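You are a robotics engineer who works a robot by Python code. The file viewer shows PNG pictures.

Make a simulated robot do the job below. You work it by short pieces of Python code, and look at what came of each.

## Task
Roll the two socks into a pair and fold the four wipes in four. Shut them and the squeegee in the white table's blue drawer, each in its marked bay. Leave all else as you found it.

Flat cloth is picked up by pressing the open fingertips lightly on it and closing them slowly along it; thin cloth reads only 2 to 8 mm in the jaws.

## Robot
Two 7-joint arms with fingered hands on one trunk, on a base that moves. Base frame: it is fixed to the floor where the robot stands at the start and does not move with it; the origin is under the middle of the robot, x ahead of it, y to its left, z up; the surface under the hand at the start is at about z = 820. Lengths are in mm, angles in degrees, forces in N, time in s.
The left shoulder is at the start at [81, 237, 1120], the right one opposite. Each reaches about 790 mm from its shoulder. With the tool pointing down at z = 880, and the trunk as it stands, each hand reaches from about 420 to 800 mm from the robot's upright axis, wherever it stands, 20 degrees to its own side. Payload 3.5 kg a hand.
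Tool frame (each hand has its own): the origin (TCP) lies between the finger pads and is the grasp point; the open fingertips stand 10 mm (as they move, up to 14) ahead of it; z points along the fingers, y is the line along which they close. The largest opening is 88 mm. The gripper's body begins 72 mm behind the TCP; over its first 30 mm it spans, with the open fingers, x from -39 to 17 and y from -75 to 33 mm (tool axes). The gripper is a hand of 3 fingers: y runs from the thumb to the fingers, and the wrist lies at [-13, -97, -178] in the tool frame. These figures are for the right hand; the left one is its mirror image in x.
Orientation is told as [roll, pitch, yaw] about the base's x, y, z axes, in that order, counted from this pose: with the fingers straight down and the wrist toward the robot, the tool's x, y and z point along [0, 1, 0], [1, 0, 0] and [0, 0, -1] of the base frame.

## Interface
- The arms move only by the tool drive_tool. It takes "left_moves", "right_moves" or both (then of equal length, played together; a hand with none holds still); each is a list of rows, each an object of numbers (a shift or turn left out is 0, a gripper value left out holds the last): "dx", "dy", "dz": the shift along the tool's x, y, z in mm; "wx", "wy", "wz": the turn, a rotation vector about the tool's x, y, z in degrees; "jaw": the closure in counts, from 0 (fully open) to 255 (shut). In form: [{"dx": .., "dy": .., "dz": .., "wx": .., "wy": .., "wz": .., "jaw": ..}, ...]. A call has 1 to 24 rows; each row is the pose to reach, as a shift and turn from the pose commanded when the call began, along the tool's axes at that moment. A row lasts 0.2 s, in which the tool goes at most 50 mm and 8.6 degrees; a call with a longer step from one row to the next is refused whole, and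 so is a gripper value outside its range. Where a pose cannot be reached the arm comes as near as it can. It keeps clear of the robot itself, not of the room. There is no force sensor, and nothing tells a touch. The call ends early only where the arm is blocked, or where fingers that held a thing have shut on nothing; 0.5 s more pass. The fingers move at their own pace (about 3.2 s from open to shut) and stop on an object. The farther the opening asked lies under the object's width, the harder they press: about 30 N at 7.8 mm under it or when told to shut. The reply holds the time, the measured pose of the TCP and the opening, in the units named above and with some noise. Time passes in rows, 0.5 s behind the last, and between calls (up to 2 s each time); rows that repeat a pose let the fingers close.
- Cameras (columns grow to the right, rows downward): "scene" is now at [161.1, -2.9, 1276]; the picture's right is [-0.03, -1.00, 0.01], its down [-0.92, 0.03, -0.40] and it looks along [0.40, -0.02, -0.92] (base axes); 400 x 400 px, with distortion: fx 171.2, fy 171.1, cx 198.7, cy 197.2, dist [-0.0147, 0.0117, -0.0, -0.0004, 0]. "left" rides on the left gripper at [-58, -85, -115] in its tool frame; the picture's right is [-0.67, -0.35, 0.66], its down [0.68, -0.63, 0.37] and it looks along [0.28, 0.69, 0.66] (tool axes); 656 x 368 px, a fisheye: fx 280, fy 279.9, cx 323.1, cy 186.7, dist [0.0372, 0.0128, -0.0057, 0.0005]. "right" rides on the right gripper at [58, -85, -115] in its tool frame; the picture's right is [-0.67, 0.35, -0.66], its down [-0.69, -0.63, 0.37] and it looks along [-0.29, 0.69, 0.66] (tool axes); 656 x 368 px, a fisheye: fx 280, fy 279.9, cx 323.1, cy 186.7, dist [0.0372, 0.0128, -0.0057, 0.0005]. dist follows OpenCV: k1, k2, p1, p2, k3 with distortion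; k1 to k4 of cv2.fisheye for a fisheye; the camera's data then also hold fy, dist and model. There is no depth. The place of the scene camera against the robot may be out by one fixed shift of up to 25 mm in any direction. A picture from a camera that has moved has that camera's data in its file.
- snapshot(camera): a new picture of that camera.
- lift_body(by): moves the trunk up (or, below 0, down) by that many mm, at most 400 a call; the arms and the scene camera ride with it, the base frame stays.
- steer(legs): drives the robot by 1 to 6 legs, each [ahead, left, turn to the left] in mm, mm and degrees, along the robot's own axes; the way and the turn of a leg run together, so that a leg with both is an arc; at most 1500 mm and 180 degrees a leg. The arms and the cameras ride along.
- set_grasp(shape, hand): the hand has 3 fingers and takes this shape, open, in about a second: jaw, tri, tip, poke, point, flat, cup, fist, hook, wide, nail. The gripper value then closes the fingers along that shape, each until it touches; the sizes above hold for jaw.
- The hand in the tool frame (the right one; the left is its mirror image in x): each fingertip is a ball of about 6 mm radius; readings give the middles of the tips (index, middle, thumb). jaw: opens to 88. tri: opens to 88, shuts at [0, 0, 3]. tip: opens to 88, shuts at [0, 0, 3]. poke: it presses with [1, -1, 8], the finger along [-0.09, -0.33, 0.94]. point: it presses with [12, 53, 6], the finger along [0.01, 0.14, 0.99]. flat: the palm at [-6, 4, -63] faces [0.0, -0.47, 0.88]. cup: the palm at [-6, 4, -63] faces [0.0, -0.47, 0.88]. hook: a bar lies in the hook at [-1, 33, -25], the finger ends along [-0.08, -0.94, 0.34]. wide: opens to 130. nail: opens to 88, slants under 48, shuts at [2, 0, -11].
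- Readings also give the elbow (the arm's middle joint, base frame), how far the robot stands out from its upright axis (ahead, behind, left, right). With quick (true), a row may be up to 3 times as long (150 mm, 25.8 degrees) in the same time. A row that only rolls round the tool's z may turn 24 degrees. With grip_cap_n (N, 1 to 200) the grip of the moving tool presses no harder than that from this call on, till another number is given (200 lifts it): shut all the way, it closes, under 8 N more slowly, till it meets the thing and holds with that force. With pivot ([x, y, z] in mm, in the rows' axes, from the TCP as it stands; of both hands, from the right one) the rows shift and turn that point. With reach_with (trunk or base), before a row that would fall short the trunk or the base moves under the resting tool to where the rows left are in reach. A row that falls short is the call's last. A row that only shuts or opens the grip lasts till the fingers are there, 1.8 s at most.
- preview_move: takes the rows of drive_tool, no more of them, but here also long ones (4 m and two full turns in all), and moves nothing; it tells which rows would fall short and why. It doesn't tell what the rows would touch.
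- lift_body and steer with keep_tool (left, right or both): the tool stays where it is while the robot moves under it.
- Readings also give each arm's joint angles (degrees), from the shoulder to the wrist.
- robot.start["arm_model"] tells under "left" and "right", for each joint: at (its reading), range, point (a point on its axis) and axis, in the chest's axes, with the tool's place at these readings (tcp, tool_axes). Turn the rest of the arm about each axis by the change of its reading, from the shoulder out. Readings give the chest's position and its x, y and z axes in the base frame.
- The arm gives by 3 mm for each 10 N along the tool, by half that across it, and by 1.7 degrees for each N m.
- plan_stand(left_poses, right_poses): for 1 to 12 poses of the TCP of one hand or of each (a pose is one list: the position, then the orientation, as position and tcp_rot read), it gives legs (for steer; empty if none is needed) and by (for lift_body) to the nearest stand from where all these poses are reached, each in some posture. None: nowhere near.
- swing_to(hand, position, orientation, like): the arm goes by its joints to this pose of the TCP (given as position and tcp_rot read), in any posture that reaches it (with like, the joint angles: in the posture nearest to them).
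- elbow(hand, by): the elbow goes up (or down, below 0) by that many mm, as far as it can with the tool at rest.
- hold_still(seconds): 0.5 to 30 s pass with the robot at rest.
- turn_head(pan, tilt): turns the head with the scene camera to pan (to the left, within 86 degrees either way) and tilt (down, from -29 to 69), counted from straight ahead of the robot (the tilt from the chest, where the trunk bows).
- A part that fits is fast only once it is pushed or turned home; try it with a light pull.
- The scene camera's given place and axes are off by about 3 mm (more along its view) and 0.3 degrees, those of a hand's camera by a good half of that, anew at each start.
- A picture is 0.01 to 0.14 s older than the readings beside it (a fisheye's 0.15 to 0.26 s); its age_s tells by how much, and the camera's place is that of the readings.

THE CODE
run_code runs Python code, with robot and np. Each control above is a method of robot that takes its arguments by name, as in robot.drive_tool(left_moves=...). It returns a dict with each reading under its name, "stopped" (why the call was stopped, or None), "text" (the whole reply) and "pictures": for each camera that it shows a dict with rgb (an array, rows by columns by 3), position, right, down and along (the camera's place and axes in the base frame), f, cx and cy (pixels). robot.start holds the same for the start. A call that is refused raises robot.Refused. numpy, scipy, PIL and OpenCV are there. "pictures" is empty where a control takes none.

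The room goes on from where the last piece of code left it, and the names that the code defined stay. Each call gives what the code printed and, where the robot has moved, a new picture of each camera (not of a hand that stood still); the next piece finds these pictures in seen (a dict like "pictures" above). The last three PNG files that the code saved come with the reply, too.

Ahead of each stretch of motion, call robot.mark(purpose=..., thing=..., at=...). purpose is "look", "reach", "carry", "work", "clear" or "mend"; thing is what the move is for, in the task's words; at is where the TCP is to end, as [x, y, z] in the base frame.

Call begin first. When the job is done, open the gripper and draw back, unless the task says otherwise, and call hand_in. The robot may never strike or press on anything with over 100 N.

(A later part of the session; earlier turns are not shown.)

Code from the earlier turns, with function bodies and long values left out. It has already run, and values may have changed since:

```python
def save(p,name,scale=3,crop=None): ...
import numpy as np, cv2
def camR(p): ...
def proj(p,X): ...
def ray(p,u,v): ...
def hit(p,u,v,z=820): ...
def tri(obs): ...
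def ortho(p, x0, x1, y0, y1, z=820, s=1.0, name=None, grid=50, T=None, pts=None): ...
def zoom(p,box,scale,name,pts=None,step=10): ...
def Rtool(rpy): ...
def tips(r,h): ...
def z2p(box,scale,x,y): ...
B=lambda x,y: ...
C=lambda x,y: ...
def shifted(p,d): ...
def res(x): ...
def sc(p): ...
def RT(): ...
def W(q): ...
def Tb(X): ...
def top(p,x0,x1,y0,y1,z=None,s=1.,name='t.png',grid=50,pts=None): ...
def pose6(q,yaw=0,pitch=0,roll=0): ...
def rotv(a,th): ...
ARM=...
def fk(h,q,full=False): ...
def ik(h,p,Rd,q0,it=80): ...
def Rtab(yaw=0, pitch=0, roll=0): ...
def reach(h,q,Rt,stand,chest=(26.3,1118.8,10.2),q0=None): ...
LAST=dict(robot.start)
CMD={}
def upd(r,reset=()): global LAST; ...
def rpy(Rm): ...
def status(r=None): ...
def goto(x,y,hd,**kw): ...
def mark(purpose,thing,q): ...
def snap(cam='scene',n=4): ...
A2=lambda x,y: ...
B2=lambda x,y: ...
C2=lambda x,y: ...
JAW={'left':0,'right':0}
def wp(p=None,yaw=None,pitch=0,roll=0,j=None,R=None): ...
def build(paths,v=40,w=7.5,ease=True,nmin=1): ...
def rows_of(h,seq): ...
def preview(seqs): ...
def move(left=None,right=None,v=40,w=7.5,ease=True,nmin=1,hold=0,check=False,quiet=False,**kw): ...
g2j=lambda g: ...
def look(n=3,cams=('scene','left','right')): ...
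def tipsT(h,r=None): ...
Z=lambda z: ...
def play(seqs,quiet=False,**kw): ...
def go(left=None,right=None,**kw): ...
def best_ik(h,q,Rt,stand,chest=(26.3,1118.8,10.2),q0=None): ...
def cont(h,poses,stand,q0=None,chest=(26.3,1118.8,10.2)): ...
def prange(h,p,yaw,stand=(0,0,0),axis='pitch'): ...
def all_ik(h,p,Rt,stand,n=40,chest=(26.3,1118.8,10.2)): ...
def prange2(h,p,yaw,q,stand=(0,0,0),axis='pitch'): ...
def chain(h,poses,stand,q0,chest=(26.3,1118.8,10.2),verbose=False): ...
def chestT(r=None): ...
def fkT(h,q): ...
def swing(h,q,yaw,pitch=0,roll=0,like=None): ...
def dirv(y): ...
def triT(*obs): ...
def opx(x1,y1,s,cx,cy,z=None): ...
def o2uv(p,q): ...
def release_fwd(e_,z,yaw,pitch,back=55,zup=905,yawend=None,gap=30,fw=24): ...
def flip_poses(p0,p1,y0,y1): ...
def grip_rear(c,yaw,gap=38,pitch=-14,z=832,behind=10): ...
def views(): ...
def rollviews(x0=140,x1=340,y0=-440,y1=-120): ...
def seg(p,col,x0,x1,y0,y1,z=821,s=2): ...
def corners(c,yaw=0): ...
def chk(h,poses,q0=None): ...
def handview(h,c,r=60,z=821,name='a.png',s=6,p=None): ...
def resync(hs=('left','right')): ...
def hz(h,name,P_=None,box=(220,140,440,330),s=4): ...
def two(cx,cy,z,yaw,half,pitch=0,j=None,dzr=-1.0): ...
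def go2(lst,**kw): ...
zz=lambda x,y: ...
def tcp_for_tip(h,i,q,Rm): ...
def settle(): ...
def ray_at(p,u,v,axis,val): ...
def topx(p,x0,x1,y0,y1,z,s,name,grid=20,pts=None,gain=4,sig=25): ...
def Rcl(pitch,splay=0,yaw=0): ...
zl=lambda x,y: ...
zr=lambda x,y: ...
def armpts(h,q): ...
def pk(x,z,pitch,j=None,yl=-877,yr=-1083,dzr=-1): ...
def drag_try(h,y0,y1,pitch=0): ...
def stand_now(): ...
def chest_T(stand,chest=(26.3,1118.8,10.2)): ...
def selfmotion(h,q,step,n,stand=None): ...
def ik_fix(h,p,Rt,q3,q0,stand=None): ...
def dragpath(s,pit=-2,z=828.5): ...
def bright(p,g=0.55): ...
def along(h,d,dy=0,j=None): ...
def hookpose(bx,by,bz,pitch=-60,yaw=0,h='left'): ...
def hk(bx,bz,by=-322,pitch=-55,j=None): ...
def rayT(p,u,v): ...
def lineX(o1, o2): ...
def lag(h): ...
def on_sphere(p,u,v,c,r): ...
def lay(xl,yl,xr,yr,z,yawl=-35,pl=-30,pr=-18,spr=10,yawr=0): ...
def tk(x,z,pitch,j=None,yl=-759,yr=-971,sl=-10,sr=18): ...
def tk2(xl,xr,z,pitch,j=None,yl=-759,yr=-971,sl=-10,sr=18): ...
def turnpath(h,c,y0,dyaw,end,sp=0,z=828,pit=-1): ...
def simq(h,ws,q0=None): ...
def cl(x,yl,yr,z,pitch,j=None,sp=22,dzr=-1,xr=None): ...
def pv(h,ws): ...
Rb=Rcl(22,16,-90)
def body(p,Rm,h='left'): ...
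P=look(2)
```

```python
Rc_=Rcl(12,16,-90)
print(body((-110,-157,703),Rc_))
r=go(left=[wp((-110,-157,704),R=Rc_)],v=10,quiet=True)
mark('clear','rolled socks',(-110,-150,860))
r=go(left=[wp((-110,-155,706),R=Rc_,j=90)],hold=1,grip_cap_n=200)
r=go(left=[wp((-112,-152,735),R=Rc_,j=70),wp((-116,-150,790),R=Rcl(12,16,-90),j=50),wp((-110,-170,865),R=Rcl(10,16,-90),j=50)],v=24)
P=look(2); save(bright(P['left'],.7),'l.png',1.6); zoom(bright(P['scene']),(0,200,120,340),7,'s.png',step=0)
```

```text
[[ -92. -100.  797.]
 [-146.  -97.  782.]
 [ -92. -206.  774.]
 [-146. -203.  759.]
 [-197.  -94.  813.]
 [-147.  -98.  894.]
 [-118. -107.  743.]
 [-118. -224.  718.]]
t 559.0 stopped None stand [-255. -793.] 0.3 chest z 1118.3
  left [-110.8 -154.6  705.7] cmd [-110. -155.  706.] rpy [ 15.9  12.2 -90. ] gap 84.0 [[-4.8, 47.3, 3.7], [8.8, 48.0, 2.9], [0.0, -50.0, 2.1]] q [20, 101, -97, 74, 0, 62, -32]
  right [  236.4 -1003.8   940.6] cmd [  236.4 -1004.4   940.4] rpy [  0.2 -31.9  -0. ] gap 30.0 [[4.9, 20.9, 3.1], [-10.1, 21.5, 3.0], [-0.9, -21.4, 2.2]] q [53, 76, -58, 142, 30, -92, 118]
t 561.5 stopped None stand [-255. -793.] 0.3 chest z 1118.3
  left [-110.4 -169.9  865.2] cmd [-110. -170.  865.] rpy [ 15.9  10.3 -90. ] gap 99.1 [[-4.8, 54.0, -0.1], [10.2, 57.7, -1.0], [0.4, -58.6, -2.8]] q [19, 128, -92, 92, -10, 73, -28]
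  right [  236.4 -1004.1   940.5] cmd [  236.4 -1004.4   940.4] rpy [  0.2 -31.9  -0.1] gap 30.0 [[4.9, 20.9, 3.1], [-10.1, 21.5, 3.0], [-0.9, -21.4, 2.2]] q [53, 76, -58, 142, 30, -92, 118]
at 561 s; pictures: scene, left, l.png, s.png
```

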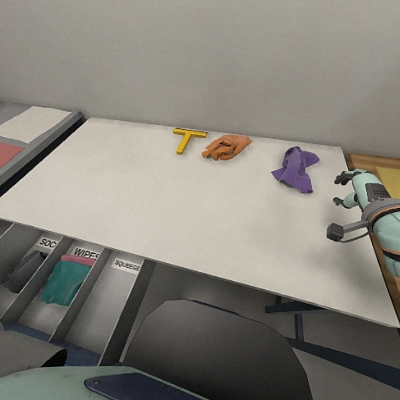

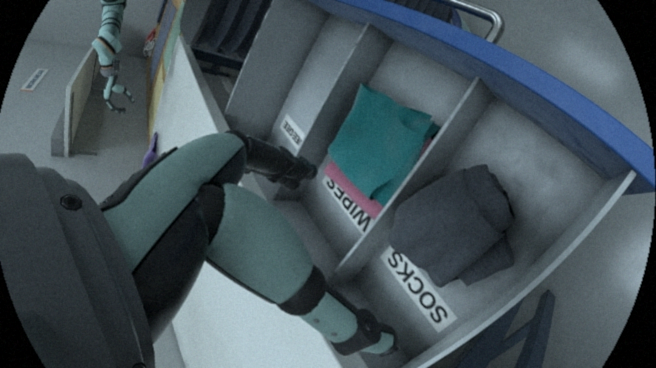

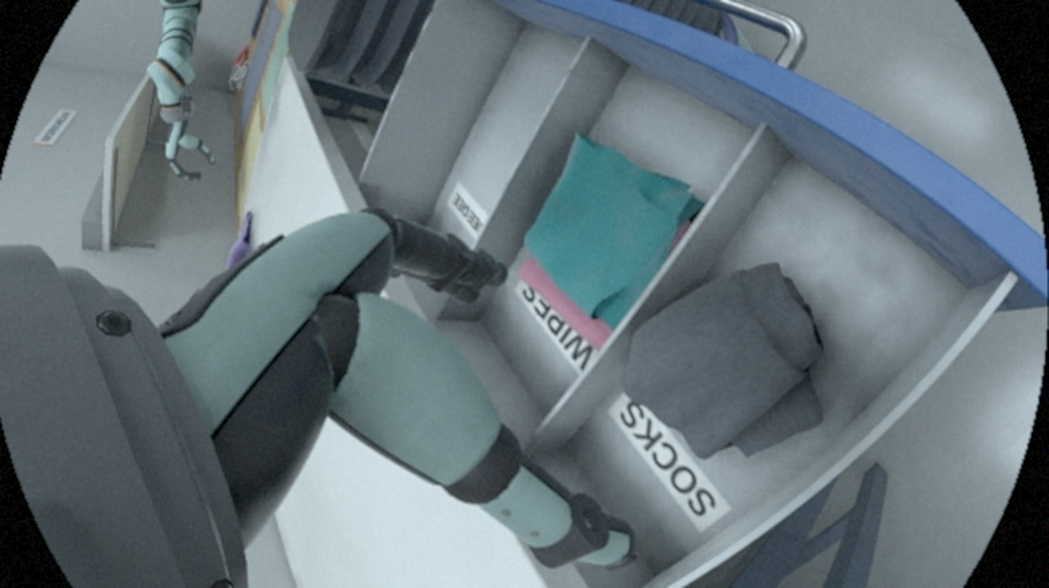

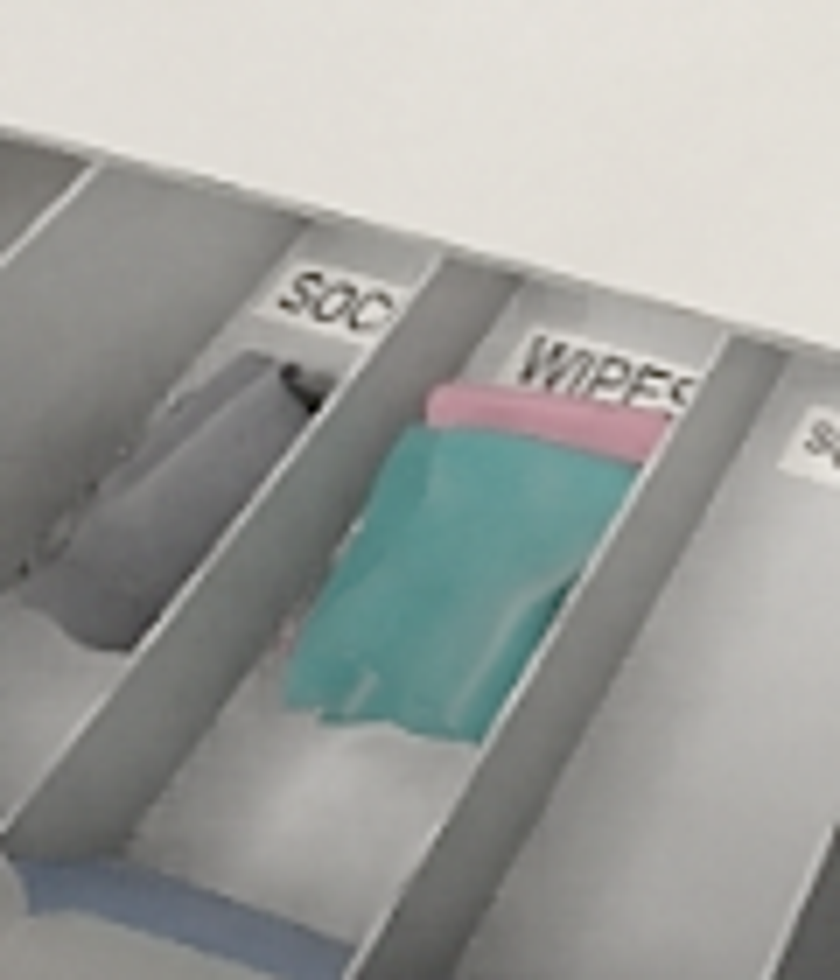

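```python
S=snap('scene',6)
zoom(S,(165,118,220,165),16,'s.png',step=5)
for x,sp,pt,yw in[(470,22,0,-90),(480,26,0,-90),(490,28,0,-90),(480,26,8,-90),(470,20,-8,-90)]:
    Rq=Rcl(pt,sp,yw)
    ws=[wp((100,-350,930),R=Rcl(5,20,-90)),wp((x-30,-532,900),R=Rq),wp((x,-532,830),R=Rq)]
    ws2=ws+[wp((x-30,-532,900),R=Rq),wp((-80,-473,880),R=Rq),wp((-80,-473,688),R=Rq)]
    print(x,sp,pt,pv('left',ws),simq('left',ws),simq('left',ws2))
    print(body((-80,-473,688),Rq)[[0,1,4,5]].tolist())
```

```text
470 22 0 left hand would fall short: row 19, 20 (row 19: the arm is stretched; short by 21.0 mm and 0.0 degrees; the last pose is in reach with the trunk moved by -150.0 mm; with reach_with the robot looks for (np.float64(175.6), 25, array([-63., 144.,  45.,  85.,   8.,  28.,  34.])) (np.float64(174.6), 8, array([-15.,  92., -50., 126.,  31.,   8., -41.]))
[[-71.0, -398.0, 769.0], [-123.0, -398.0, 748.0], [-177.0, -388.0, 773.0], [-135.0, -376.0, 858.0]]
480 26 0 left hand would fall short: row 19, 20 (row 19: the arm is stretched; short by 18.0 mm and 0.0 degrees; the last pose is in reach with the trunk moved by -150.0 mm; with reach_with the robot looks for (np.float64(179.3), 25, array([-63., 144.,  45.,  85.,  12.,  26.,  29.])) (np.float64(177.5), 10, array([-21.,  90., -45., 125.,  38.,  10., -54.]))
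[[-77.0, -398.0, 770.0], [-127.0, -398.0, 745.0], [-183.0, -388.0, 766.0], [-146.0, -376.0, 854.0]]
490 28 0 left hand would fall short: row 20, 21 (row 20: the arm is stretched; short by 27.0 mm and 0.0 degrees; the last pose is in reach with the trunk moved by -150.0 mm; with reach_with the robot looks for (np.float64(185.3), 23, array([-63., 144.,  45.,  85.,  14.,  25.,  27.])) (np.float64(183.4), 11, array([-23.,  89., -43., 125.,  40.,  11., -59.]))
[[-79.0, -398.0, 770.0], [-129.0, -398.0, 744.0], [-185.0, -388.0, 762.0], [-152.0, -376.0, 851.0]]
480 26 8 left hand would fall short: row 19, 20 (row 19: the arm is stretched; short by 5.0 mm and 0.0 degrees; the last pose is in reach with the trunk moved by -100.0 mm; with reach_with the robot looks for  (np.float64(178.8), 24, array([-63., 144.,  48.,  86.,  -5.,  24.,  43.])) (np.float64(176.7), 10, array([ -18.,   91.,  -48.,  131.,  136.,   10., -153.]))
[[-77.0, -410.0, 779.0], [-127.0, -407.0, 755.0], [-183.0, -400.0, 777.0], [-146.0, -400.0, 866.0]]
470 20 -8 left hand would fall short: row 19, 20 (row 19: the arm is stretched; short by 45.0 mm and 0.0 degrees; the last pose is in reach with the trunk moved by -150.0 mm; with reach_with the robot looks for (np.float64(180.0), 29, array([-63., 144.,  44.,  85.,  22.,  30.,  25.])) (np.float64(178.9), 29, array([-41.,  56.,  -1., 119., -88.,  52.,  44.]))
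[[-68.0, -387.0, 758.0], [-121.0, -390.0, 739.0], [-174.0, -377.0, 764.0], [-129.0, -353.0, 845.0]]
at 561 s; pictures: scene, s.png
```

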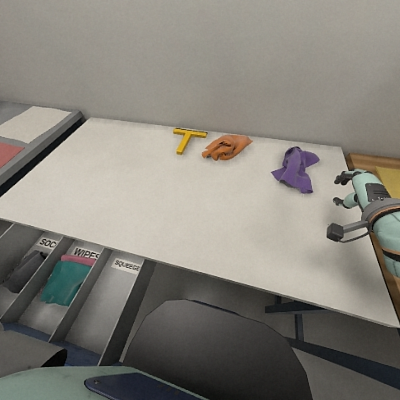

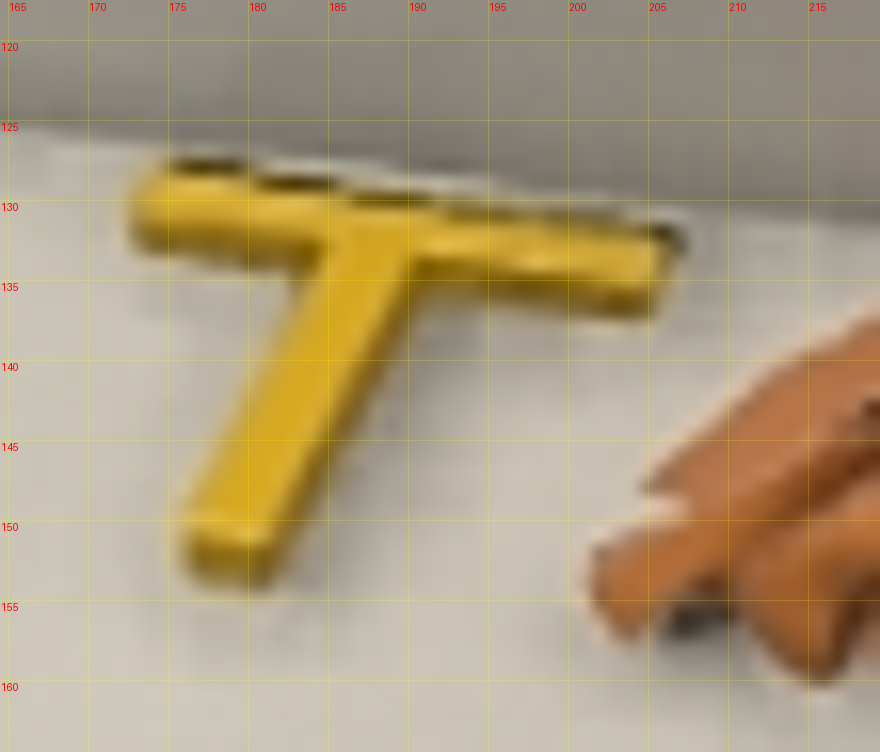

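```python
for u,v,z in[(175.8,150.5,835),(181.3,151.3,835),(176,153.7,820),(181.3,154.3,820),(172.7,131.3,835),(205.7,135.3,835),(172.8,133,820),(205.3,137.3,820),(184.6,132.8,835),(190,133.5,835),(174.5,127.5,835),(207,131.7,835)]:
    print((u,v),ray_at(S,u,v,2,z))
for x,sp,pt,yw in[(455,26,5,-90),(460,28,5,-90),(465,28,8,-90),(470,30,8,-90),(470,26,12,-90),(480,30,12,-90),(480,34,8,-90)]:
    Rq=Rcl(pt,sp,yw)
    ws=[wp((100,-350,930),R=Rcl(5,20,-90)),wp((x-30,-532,900),R=Rq),wp((x,-532,831),R=Rq)]
    print(x,sp,pt,pv('left',ws)[:140])
    print(body((-80,-473,688),Rq)[[0,1,4,5]].tolist())
print(LAST['left_elbow'],Tb(LAST['left_elbow']),armpts('left',LAST['left_joint angles']))
```

```text
(175.8, 150.5) [ 406. -521.  835.]
(181.3, 151.3) [ 406. -544.  835.]
(176, 153.7) [ 404. -520.  820.]
(181.3, 154.3) [ 405. -542.  820.]
(172.7, 131.3) [ 523. -465.  835.]
(205.7, 135.3) [ 524. -613.  835.]
(172.8, 133) [ 532. -460.  820.]
(205.3, 137.3) [ 530. -609.  820.]
(184.6, 132.8) [ 523. -520.  835.]
(190, 133.5) [ 523. -544.  835.]
(174.5, 127.5) [ 552. -463.  835.]
(207, 131.7) [ 549. -612.  835.]
455 26 5 every row is in reach
[[-77.0, -405.0, 776.0], [-127.0, -403.0, 752.0], [-183.0, -395.0, 773.0], [-146.0, -391.0, 862.0]]
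460 28 5 every row is in reach
[[-79.0, -405.0, 776.0], [-129.0, -403.0, 750.0], [-185.0, -395.0, 769.0], [-152.0, -391.0, 859.0]]
465 28 8 every row is in reach
[[-79.0, -410.0, 780.0], [-129.0, -406.0, 753.0], [-185.0, -399.0, 773.0], [-152.0, -400.0, 863.0]]
470 30 8 every row is in reach
[[-82.0, -410.0, 779.0], [-131.0, -406.0, 752.0], [-188.0, -399.0, 770.0], [-158.0, -399.0, 861.0]]
470 26 12 every row is in reach
[[-77.0, -417.0, 784.0], [-127.0, -412.0, 760.0], [-183.0, -406.0, 782.0], [-146.0, -413.0, 870.0]]
480 30 12 every row is in reach
[[-82.0, -417.0, 784.0], [-131.0, -411.0, 756.0], [-188.0, -405.0, 775.0], [-158.0, -412.0, 865.0]]
480 34 8 every row is in reach
[[-88.0, -410.0, 779.0], [-134.0, -406.0, 748.0], [-192.0, -398.0, 762.0], [-169.0, -398.0, 855.0]]
[178.0, 62.0, 1271.0] [-186.87381249 -293.70479979 1271.        ] [[-195. -618. 1112.]
 [-188. -551. 1112.]
 [-190. -478. 1166.]
 [-188. -293. 1270.]
 [-177. -217. 1213.]
 [-151. -105. 1056.]
 [-139. -130. 1008.]]
at 561 s; pictures: scene
```

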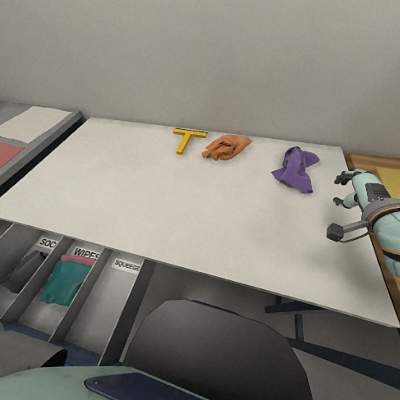

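```python
mark('reach','squeegee',(465,-532,831))
r=robot.set_grasp(shape='jaw',hand='left'); upd(r); JAW['left']=0
Rq=Rcl(8,28,-90)
r=go(left=[wp((60,-300,920),R=Rcl(8,22,-90),j=60),wp((440,-530,878),R=Rq,j=g2j(58))],v=42)
P=look(3); save(P['left'],'l.png',1.6); zoom(P['scene'],(130,90,230,190),9,'s.png',step=0)
```

```text
left hand would fall short: row 14, 15, 16, 17 (row 14: joint 1, 2 at its end (1 is at the shoulder); short by 23.0 mm and 0.0 degrees; another posture of the arm reaches the last pose; with reach_with the robot looks for a place from which the rows are in reach)
left fingertips at the last pose, as now bent (base frame): [[709.0, -370.0, 867.0], [722.0, -376.0, 873.0], [738.0, -276.0, 884.0]]
Traceback (most recent call last):
  File "code201", line 4, in <module>
    r=go(left=[wp((60,-300,920),R=Rcl(8,22,-90),j=60),wp((440,-530,878),R=Rq,j=g2j(58))],v=42)
  File "code23", line 23, in go
    print(r['text']); raise RuntimeError('not in reach')
                      ^^^^^^^^^^^^^^^^^^^^^^^^^^^^^^^^^^
RuntimeError: not in reach
at 562 s; pictures: scene, left
```

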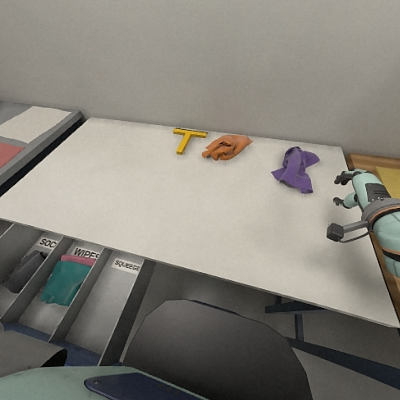

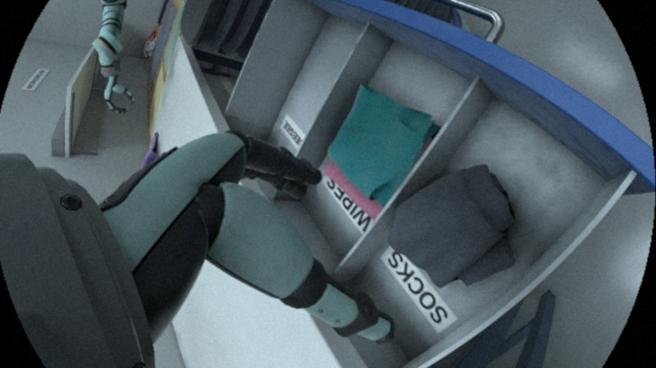

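```python
for j in robot.start['arm_model']['left']['joints'] if 'joints' in robot.start['arm_model']['left'] else []: print(j['range'])
print(robot.start['arm_model']['left'].keys())
for seed in ([52,72,-44,38,-89,109,14],[60,25,-40,90,50,-99,80],[70,50,-40,40,80,-99,150],[70,50,-40,40,80,-99,-150],[80,20,0,40,-90,80,0]):
    for p in [(440,-530,878),(465,-532,831)]:
        q,e,mg=best_ik('left',np.array(p,float),Rq,stand_now(),q0=seed); print(seed,p,np.round(q),round(e,1),round(mg,1))
for mid in [[(100,-350,930)],[(100,-250,930),(300,-400,920)],[(200,-300,900)],[(60,-200,900),(240,-300,900)]]:
    ws=[wp(m,R=Rcl(5,20,-90)) for m in mid]+[wp((440,-530,878),R=Rq),wp((465,-532,831),R=Rq)]
    print(mid,pv('left',ws))
```

```text
dict_keys(['at', 'range', 'point', 'axis', 'slides', 'tcp', 'tool_axes'])
[52, 72, -44, 38, -89, 109, 14] (440, -530, 878) [  72.   47.  -46.   51. -105.   74.   67.] 0.1 49.4
[52, 72, -44, 38, -89, 109, 14] (465, -532, 831) [  77.   35.  -46.   25. -102.   72.   50.] 0.1 23.5
[60, 25, -40, 90, 50, -99, 80] (440, -530, 878) [ 70.  45. -39.  51. 112. -77. -71.] 0.0 49.2
[60, 25, -40, 90, 50, -99, 80] (465, -532, 831) [ 76.  34. -39.  26. 113. -74. -89.] 0.2 23.6
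[70, 50, -40, 40, 80, -99, 150] (440, -530, 878) [ 85.  30. -14.   5. 107. -91. 169.] 332.7 3.0
[70, 50, -40, 40, 80, -99, 150] (465, -532, 831) [110.   4. 144.  73. -27. -62. 169.] 133.1 3.0
[70, 50, -40, 40, 80, -99, -150] (440, -530, 878) [ 66.  38. -22.  51. 100. -87. -69.] 0.0 49.0
[70, 50, -40, 40, 80, -99, -150] (465, -532, 831) [  83.   27.  -22.    5.  100.  -77. -100.] 2.8 3.0
[80, 20, 0, 40, -90, 80, 0] (440, -530, 878) [  67.   41.  -28.   51. -124.   83.   63.] 0.1 39.8
[80, 20, 0, 40, -90, 80, 0] (465, -532, 831) [  75.   31.  -27.   25. -121.   77.   49.] 0.1 23.3
[(100, -350, 930)] every row is in reach
[(100, -250, 930), (300, -400, 920)] every row is in reach
[(200, -300, 900)] every row is in reach
[(60, -200, 900), (240, -300, 900)] every row is in reach
at 562 s; pictures: scene
```

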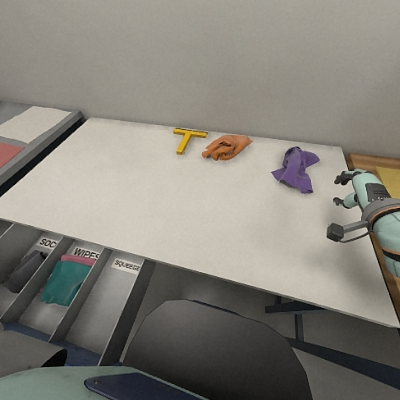

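```python
ws=[wp((60,-200,900),R=Rcl(5,20,-90),j=30),wp((240,-320,900),R=Rcl(5,20,-90),j=60),wp((440,-530,878),R=Rq,j=g2j(58))]
print(pv('left',ws+[wp((465,-532,831),R=Rq)]))
r=go(left=ws,v=42)
P=look(3); save(P['left'],'l.png',1.6); zoom(P['scene'],(130,90,230,190),9,'s.png',step=0)
```

```text
every row is in reach
t 566.5 stopped None stand [-255. -793.] 0.3 chest z 1117.6
  left [ 439.6 -531.2  878.3] cmd [ 440. -530.  878.] rpy [ 28.1   8.1 -90.1] gap 57.8 [[-4.6, 35.2, 2.5], [9.4, 33.9, 2.1], [0.2, -34.9, 2.5]] q [76, 51, -59, 55, -92, 67, 70]
  right [  236.2 -1004.8   940.5] cmd [  236.4 -1004.4   940.4] rpy [  0.2 -32.   -0.1] gap 30.0 [[4.9, 20.9, 3.1], [-10.1, 21.5, 3.0], [-0.9, -21.4, 2.2]] q [53, 76, -58, 143, 31, -92, 118]
at 567 s; pictures: scene, left, l.png, s.png
```

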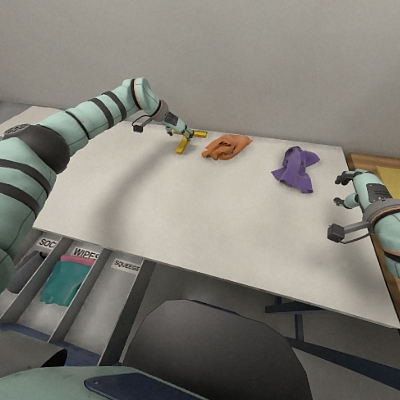

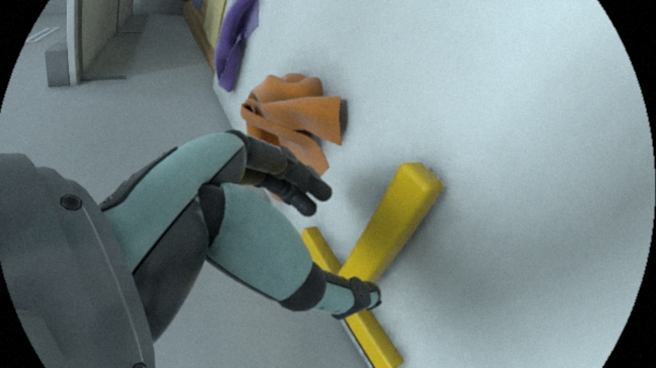

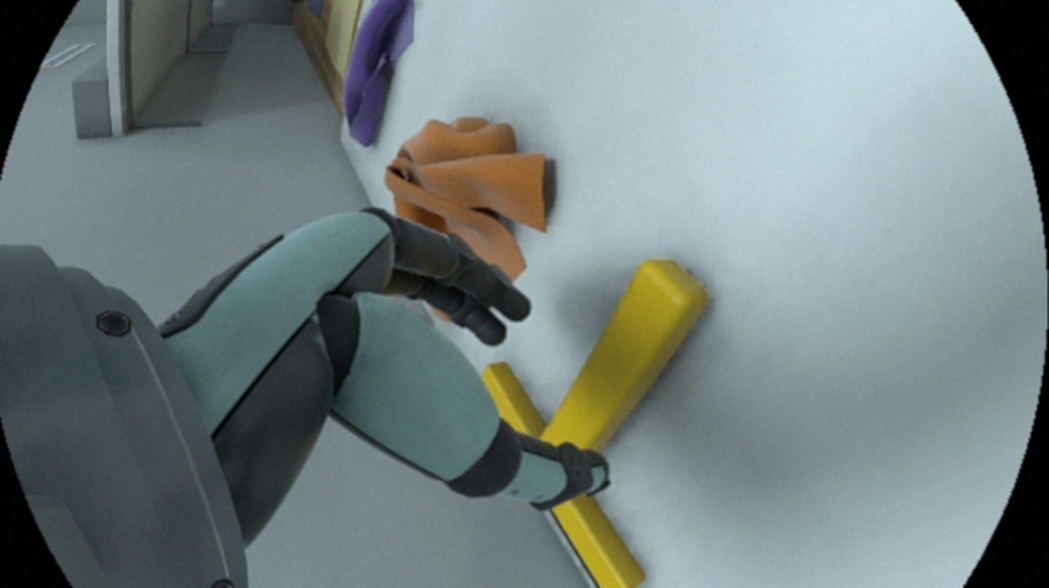

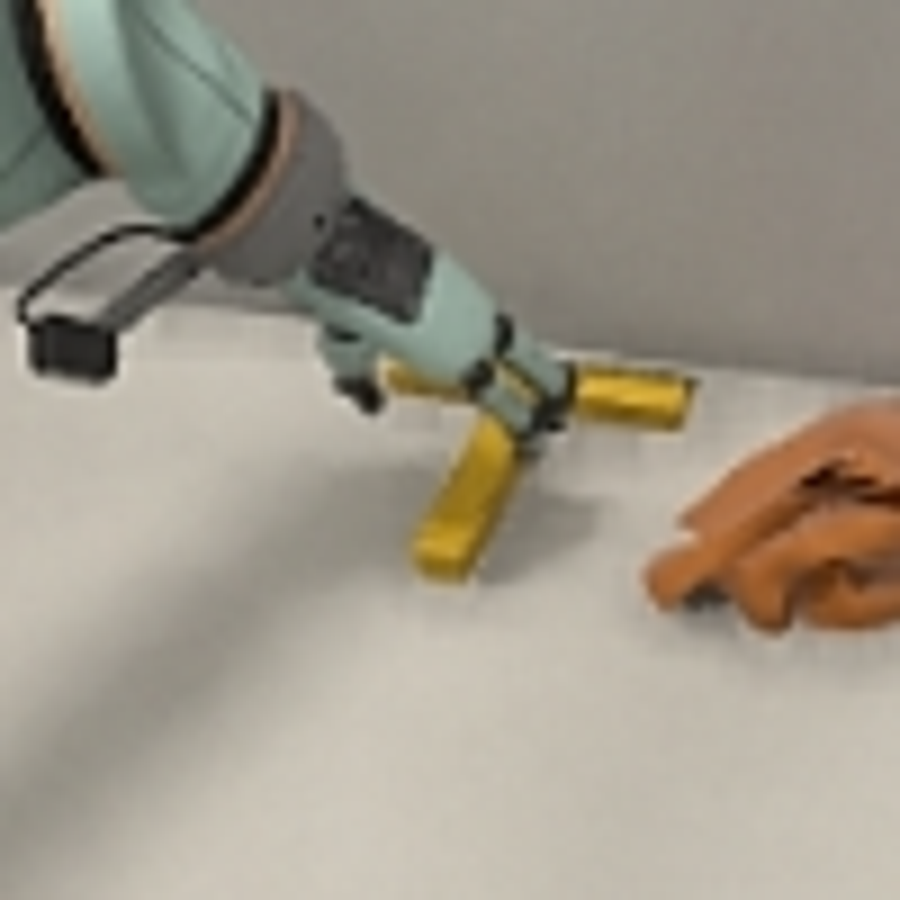

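```python
L=P['left']; PL_or=L
zoom(L,(290,140,470,368),4.4,'l.png',step=10)
top(L,380,590,-640,-430,z=836,s=4,name='t.png',grid=10)
zoom(L,(230,60,360,190),7,'o.png',step=10)
```

```text
at 567 s; pictures: l.png, t.png, o.png
```

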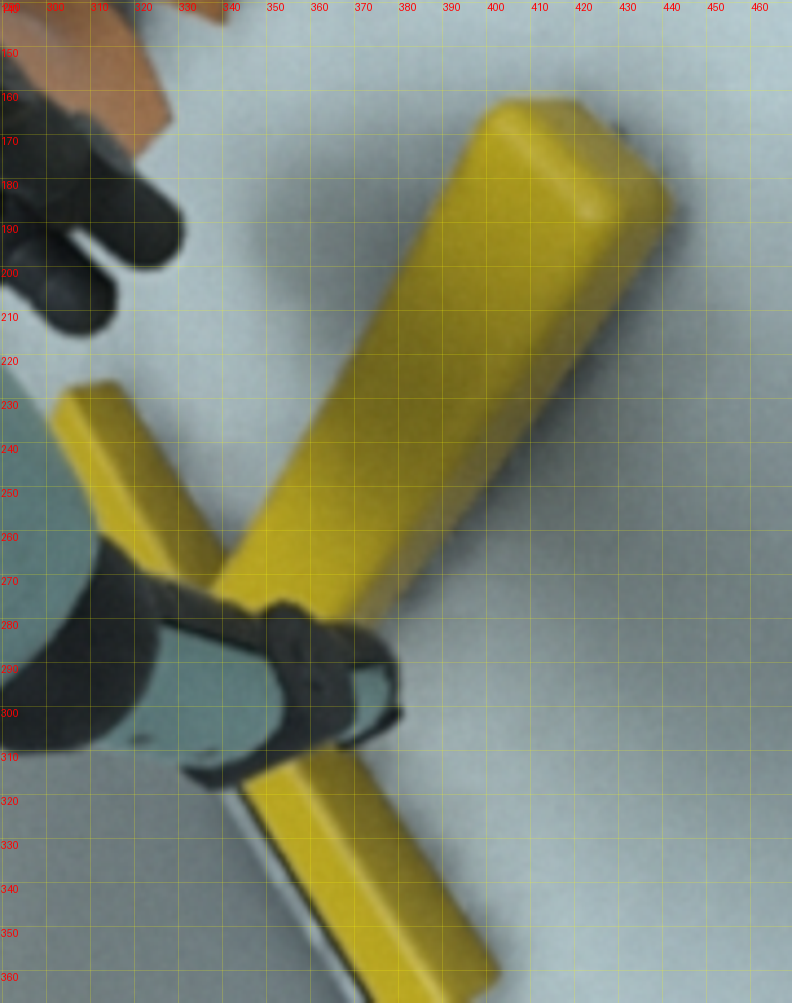

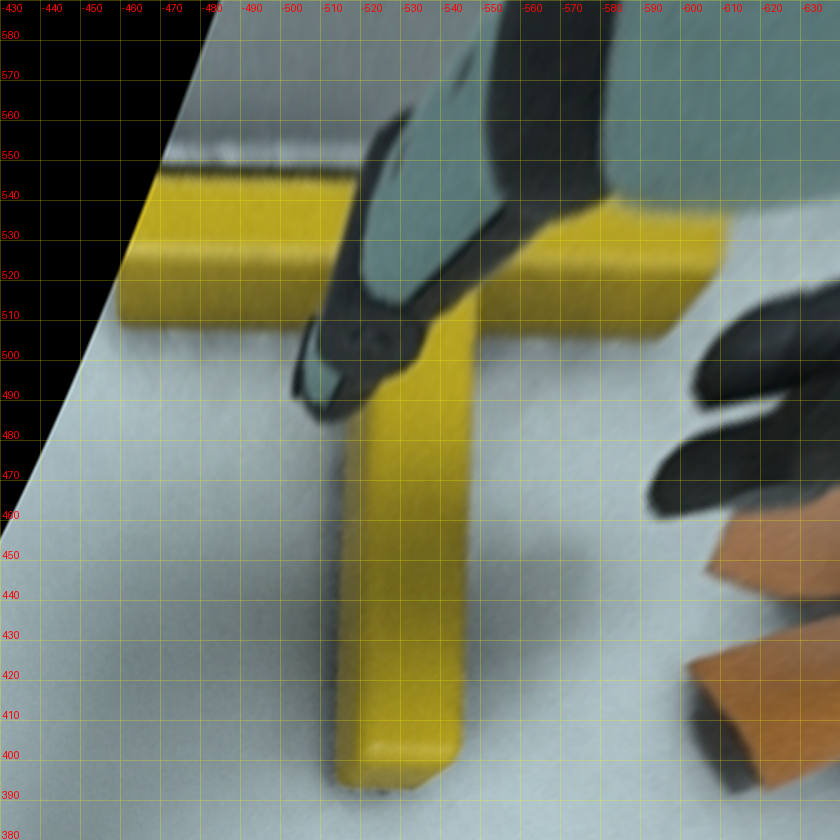

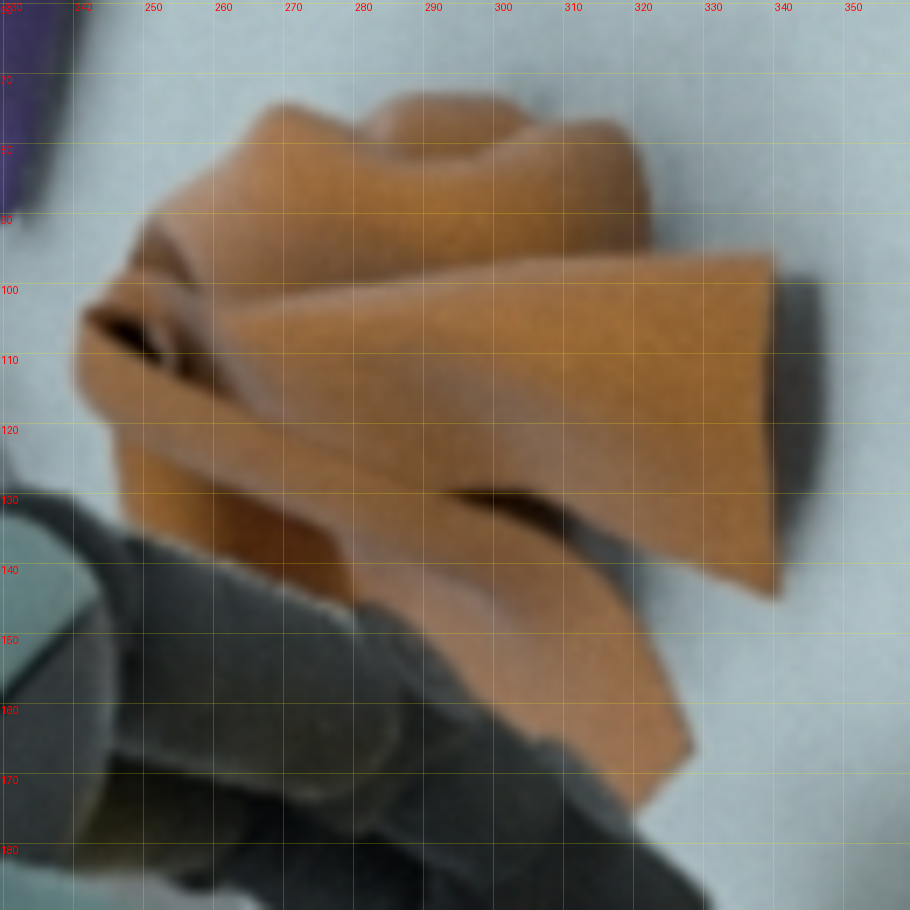

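```python
for x,sp,pt in[(445,20,3),(450,22,3),(455,24,3),(460,26,3),(450,24,0),(455,26,0),(465,28,3),(455,22,5)]:
    Rz=Rcl(pt,sp,-91.5)
    print(x,sp,pt,pv('left',[wp((x,-535,832),R=Rz)])[:130], np.round((np.array([[-5,18,3],[9,18,3],[0,-18,2.5]])@Rz.T)[:,2]+832,1))
```

```text
445 20 3 every row is in reach [826.5 831.3 830.6]
450 22 3 every row is in reach [826.4 831.6 830.6]
455 24 3 every row is in reach [826.3 832.  830.7]
460 26 3 every row is in reach [826.2 832.3 830.7]
450 24 0 every row is in reach [827.2 832.9 829.7]
455 26 0 every row is in reach [827.1 833.2 829.8]
465 28 3 every row is in reach [826.1 832.6 830.7]
455 22 5 every row is in reach [825.8 831.  831.3]
at 567 s; pictures: scene
```

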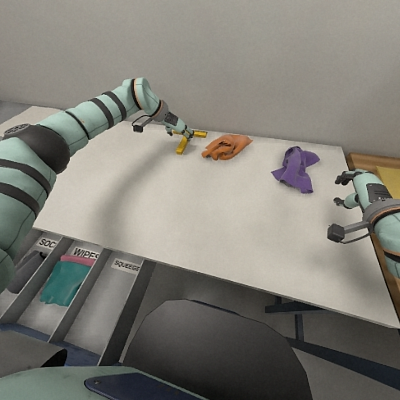

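```python
Rz=Rcl(2,23,-91.5)
ws=[wp((452,-535,852),R=Rz,j=g2j(50)),wp((455,-535,832),R=Rz,j=g2j(46))]
if 'every' not in pv('left',ws):
    ws=[wp((448,-535,852),R=Rz,j=g2j(50)),wp((451,-535,832),R=Rz,j=g2j(46))]
r=go(left=ws,v=18)
print(tipsT('left'))
r=go(left=[wp(CMD['left'][0],R=Rz,j=255)],hold=1,grip_cap_n=25)
print(tipsT('left'))
P=look(2); save(P['left'],'l.png',1.6)
```

```text
t 567.8 stopped None stand [-255. -793.] 0.3 chest z 1117.9
  left [ 451.9 -536.1  833. ] cmd [ 451. -535.  832.] rpy [ 23.1   1.8 -91.7] gap 46.3 [[-4.6, 29.5, 2.8], [9.1, 28.5, 2.9], [-0.3, -30.6, 3.2]] q [80, 36, -58, 20, -84, 78, 45]
  right [  235.7 -1005.2   940.7] cmd [  236.4 -1004.4   940.4] rpy [  0.3 -32.   -0.1] gap 30.0 [[4.9, 20.9, 3.1], [-10.1, 21.5, 3.0], [-0.9, -21.4, 2.2]] q [53, 76, -58, 143, 31, -92, 118]
[[ 447.85693675 -565.36992094  827.69529307]
 [ 460.51688993 -564.91173015  833.00713332]
 [ 453.7481264  -505.48942493  830.90154978]]
t 570.8 stopped None stand [-255. -793.] 0.3 chest z 1117.7
  left [ 453.  -535.7  832.9] cmd [ 451. -535.  832.] rpy [ 23.    1.9 -91.7] gap 21.6 [[-5.7, 16.8, 3.0], [8.7, 17.4, 3.9], [1.0, -14.7, 2.1]] q [80, 35, -58, 19, -84, 78, 44]
  right [  236.4 -1005.3   940.3] cmd [  236.4 -1004.4   940.4] rpy [  0.3 -31.9  -0.1] gap 30.0 [[4.9, 20.9, 3.1], [-10.1, 21.5, 3.0], [-0.9, -21.4, 2.2]] q [53, 76, -58, 143, 31, -92, 118]
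[[ 448.42877474 -552.22582586  827.35705371]
 [ 462.00720439 -553.38790948  832.13259658]
 [ 455.17252263 -521.0437457   831.84590001]]
at 571 s; pictures: scene, left, l.png
```

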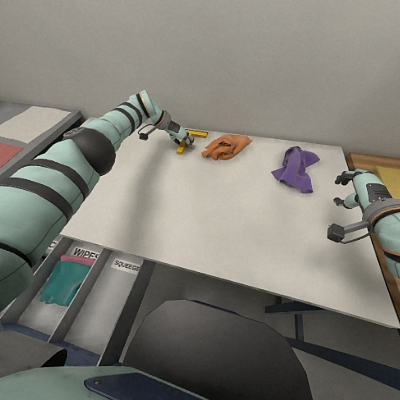

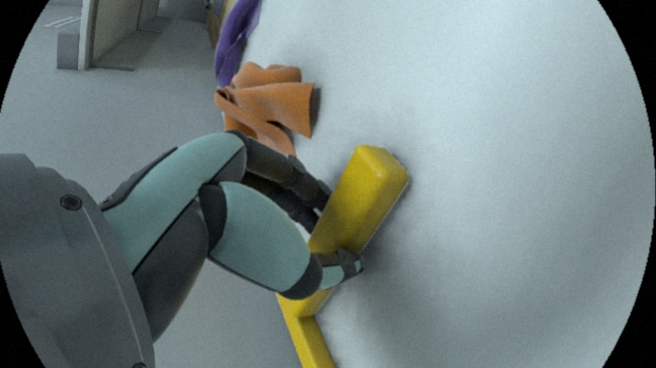

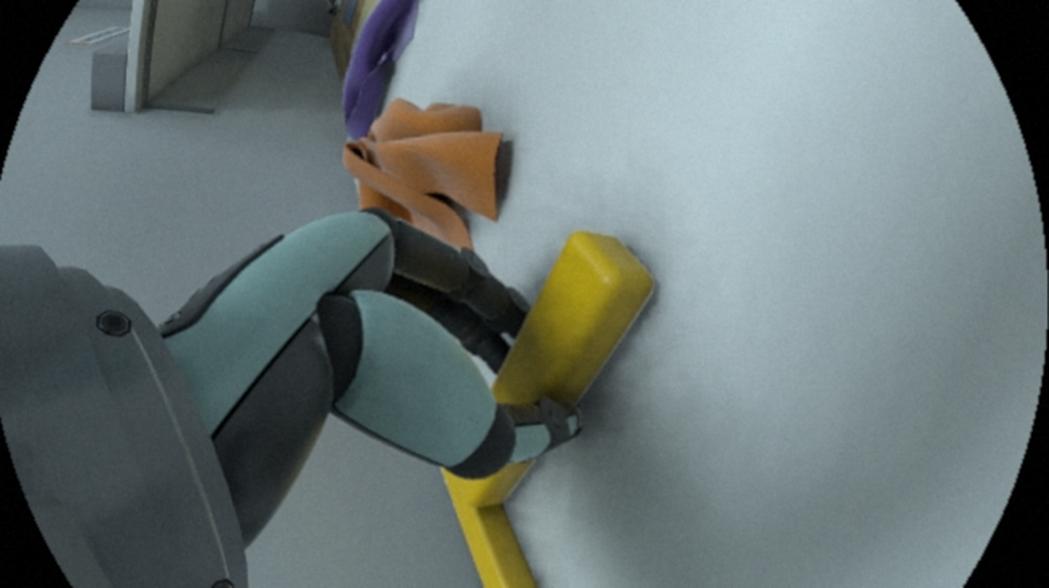

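```python
mark('carry','squeegee',(-88,-473,690))
Rz2=Rcl(2,23,-90)
A=[wp((445,-533,860),R=Rz),wp((400,-525,890),R=Rz)]
B=[wp((100,-470,890),R=Rz2),wp((-122,-473,860),R=Rz2)]
C=[wp((-122,-473,770),R=Rz2),wp((-95,-473,735),R=Rz2),wp((-88,-473,690),R=Rz2)]
print(pv('left',A+B)); print(pv('left',A+B+C)); print(simq('left',A+B),simq('left',A+B+C))
r=go(left=A,v=20)
P=look(2); save(P['left'],'l.png',1.6)
```

```text
left hand would fall short: row 14, 15, 16, 17 (row 14: joint 1, 4 at its end (1 is at the shoulder); short by 20.0 mm and 0.0 degrees; the last pose is in reach with the trunk moved by 50.0 mm; with 
left hand would fall short: row 14, 15, 16, 17, 18, 19, 20 (row 14: joint 1, 4 at its end (1 is at the shoulder); short by 17.0 mm and 0.0 degrees; another posture of the arm reaches the last pose; wi
(np.float64(38.3), 21, array([-50., 144., -44., 141.,  44.,  71., -87.])) (np.float64(99.5), 5, array([-21.,  92., -45., 128.,  53.,   5., -64.]))
t 572.5 stopped None stand [-255. -793.] 0.3 chest z 1117.7
  left [ 399.8 -525.8  889.7] cmd [ 400. -525.  890.] rpy [ 23.    2.1 -91.6] gap 21.1 [[-2.3, 17.2, 3.0], [8.9, 17.0, 3.0], [-1.1, -14.9, 2.4]] q [73, 58, -57, 63, -87, 71, 70]
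  right [  236.8 -1004.9   940.2] cmd [  236.4 -1004.4   940.4] rpy [  0.2 -31.9  -0.1] gap 30.0 [[4.9, 20.9, 3.1], [-10.1, 21.5, 3.0], [-0.9, -21.4, 2.2]] q [53, 76, -58, 143, 31, -92, 118]
at 573 s; pictures: scene, left, l.png
```

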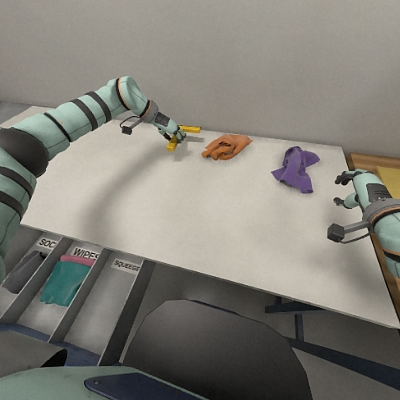

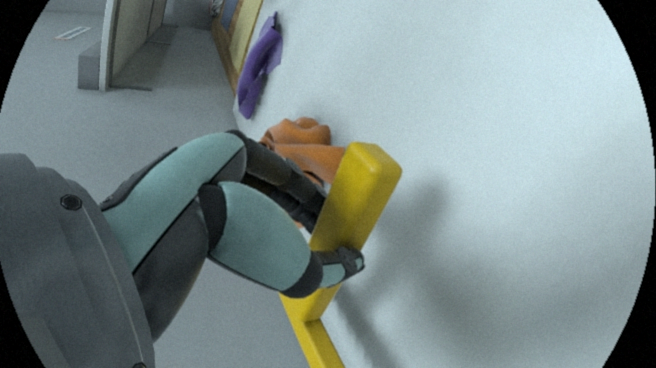

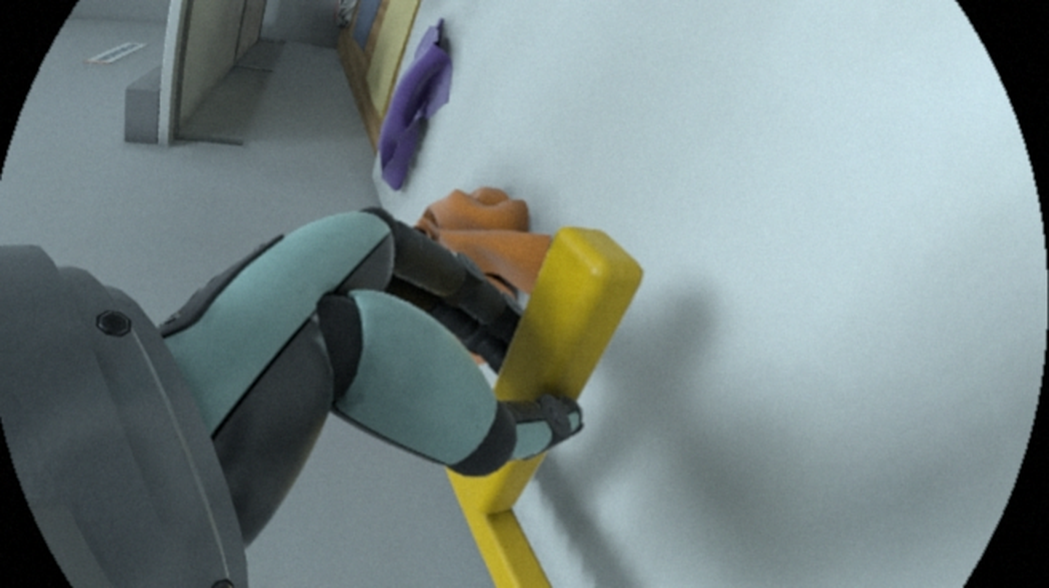

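```python
def tryp(ws):
    t=pv('left',ws); return t[:170], simq('left',ws)
for yy,zz in[(-300,775),(-340,775),(-260,775)]:
    B=[wp((200,-330,890),R=Rz2),wp((0,yy+40,885),R=Rz2),wp((-122,yy,860),R=Rz2)]
    C=[wp((-122,yy-30,800),R=Rz2),wp((-118,-473,zz-10),R=Rz2)]
    D=[wp((-95,-473,730),R=Rz2),wp((-88,-473,690),R=Rz2)]
    print(yy,tryp(B)); print('   ',tryp(B+C)); print('   ',tryp(B+C+D))
print(ARM['left']['rng'])
```

```text
-300 ('every row is in reach', (np.float64(0.1), 61, array([ 15., 134., -94., 118.,   5.,  64., -43.])))
    ('every row is in reach', (np.float64(0.3), 21, array([  55.,  113., -135.,  141.,   62.,   21.,  -86.])))
    ('every row is in reach', (np.float64(0.3), 19, array([  60.,   90., -142.,  127.,   79.,   36., -100.])))
-340 ('every row is in reach', (np.float64(0.2), 55, array([ 21., 137., -98., 127.,   5.,  55., -40.])))
    ('every row is in reach', (np.float64(0.3), 21, array([  55.,  113., -135.,  141.,   62.,   21.,  -86.])))
    ('every row is in reach', (np.float64(0.2), 19, array([  60.,   90., -141.,  127.,   79.,   36., -100.])))
-260 ('every row is in reach', (np.float64(0.1), 64, array([  9., 131., -91., 108.,   4.,  72., -46.])))
    ('every row is in reach', (np.float64(0.2), 21, array([  55.,  113., -135.,  141.,   62.,   21.,  -86.])))
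    ('every row is in reach', (np.float64(0.3), 20, array([  59.,   90., -140.,  128.,   79.,   35., -100.])))
[[ -66.  170.]
 [ -23.  147.]
 [-147.  147.]
 [   2.  144.]
 [-164.  164.]
 [-164.  164.]
 [-172.  172.]]
at 573 s; pictures: scene
```

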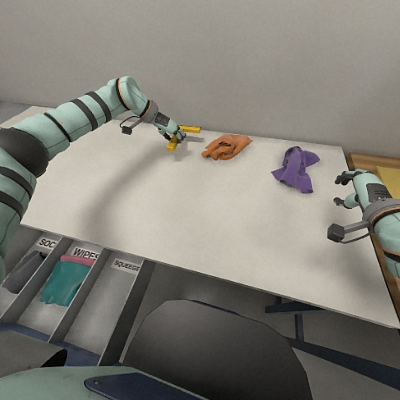

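```python
yy=-345
B=[wp((200,-400,890),R=Rz2),wp((0,yy+10,885),R=Rz2),wp((-126,yy,865),R=Rz2),wp((-126,yy-25,810),R=Rz2)]
C=[wp((-122,-473,768),R=Rz2)]
D=[wp((-95,-473,730),R=Rz2),wp((-88,-473,690),R=Rz2)]
print(tryp(B+C+D))
r=go(left=B,v=38)
print(armpts('left',LAST['left_joint angles'])[3:].tolist())
P=look(2); save(bright(P['left'],.7),'l.png',1.6); zoom(bright(P['scene']),(0,200,180,380),5,'s.png',step=0)
print(tryp(C+D))
```

```text
('every row is in reach', (np.float64(0.7), 20, array([  60.,   90., -141.,  128.,   79.,   36., -100.])))
t 576.6 stopped None stand [-255. -793.] 0.3 chest z 1118.2
  left [-126.6 -370.2  809.3] cmd [-126. -370.  810.] rpy [ 23.    2.  -90.2] gap 20.9 [[-3.6, 16.8, 3.0], [8.4, 17.3, 3.7], [-0.1, -15.3, 1.9]] q [38, 129, -114, 130, 7, 41, -39]
  right [  236.3 -1004.2   940.6] cmd [  236.4 -1004.4   940.4] rpy [  0.2 -31.9  -0.1] gap 30.0 [[4.9, 20.9, 3.1], [-10.1, 21.5, 3.0], [-0.9, -21.4, 2.2]] q [53, 76, -58, 142, 31, -92, 118]
[[-221.0, -294.0, 1267.0], [-211.0, -269.0, 1175.0], [-187.0, -279.0, 982.0], [-170.0, -311.0, 941.0]]
('every row is in reach', (np.float64(2.5), 19, array([  60.,   90., -141.,  127.,   79.,   36., -100.])))
at 577 s; pictures: scene, left, l.png, s.png
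```

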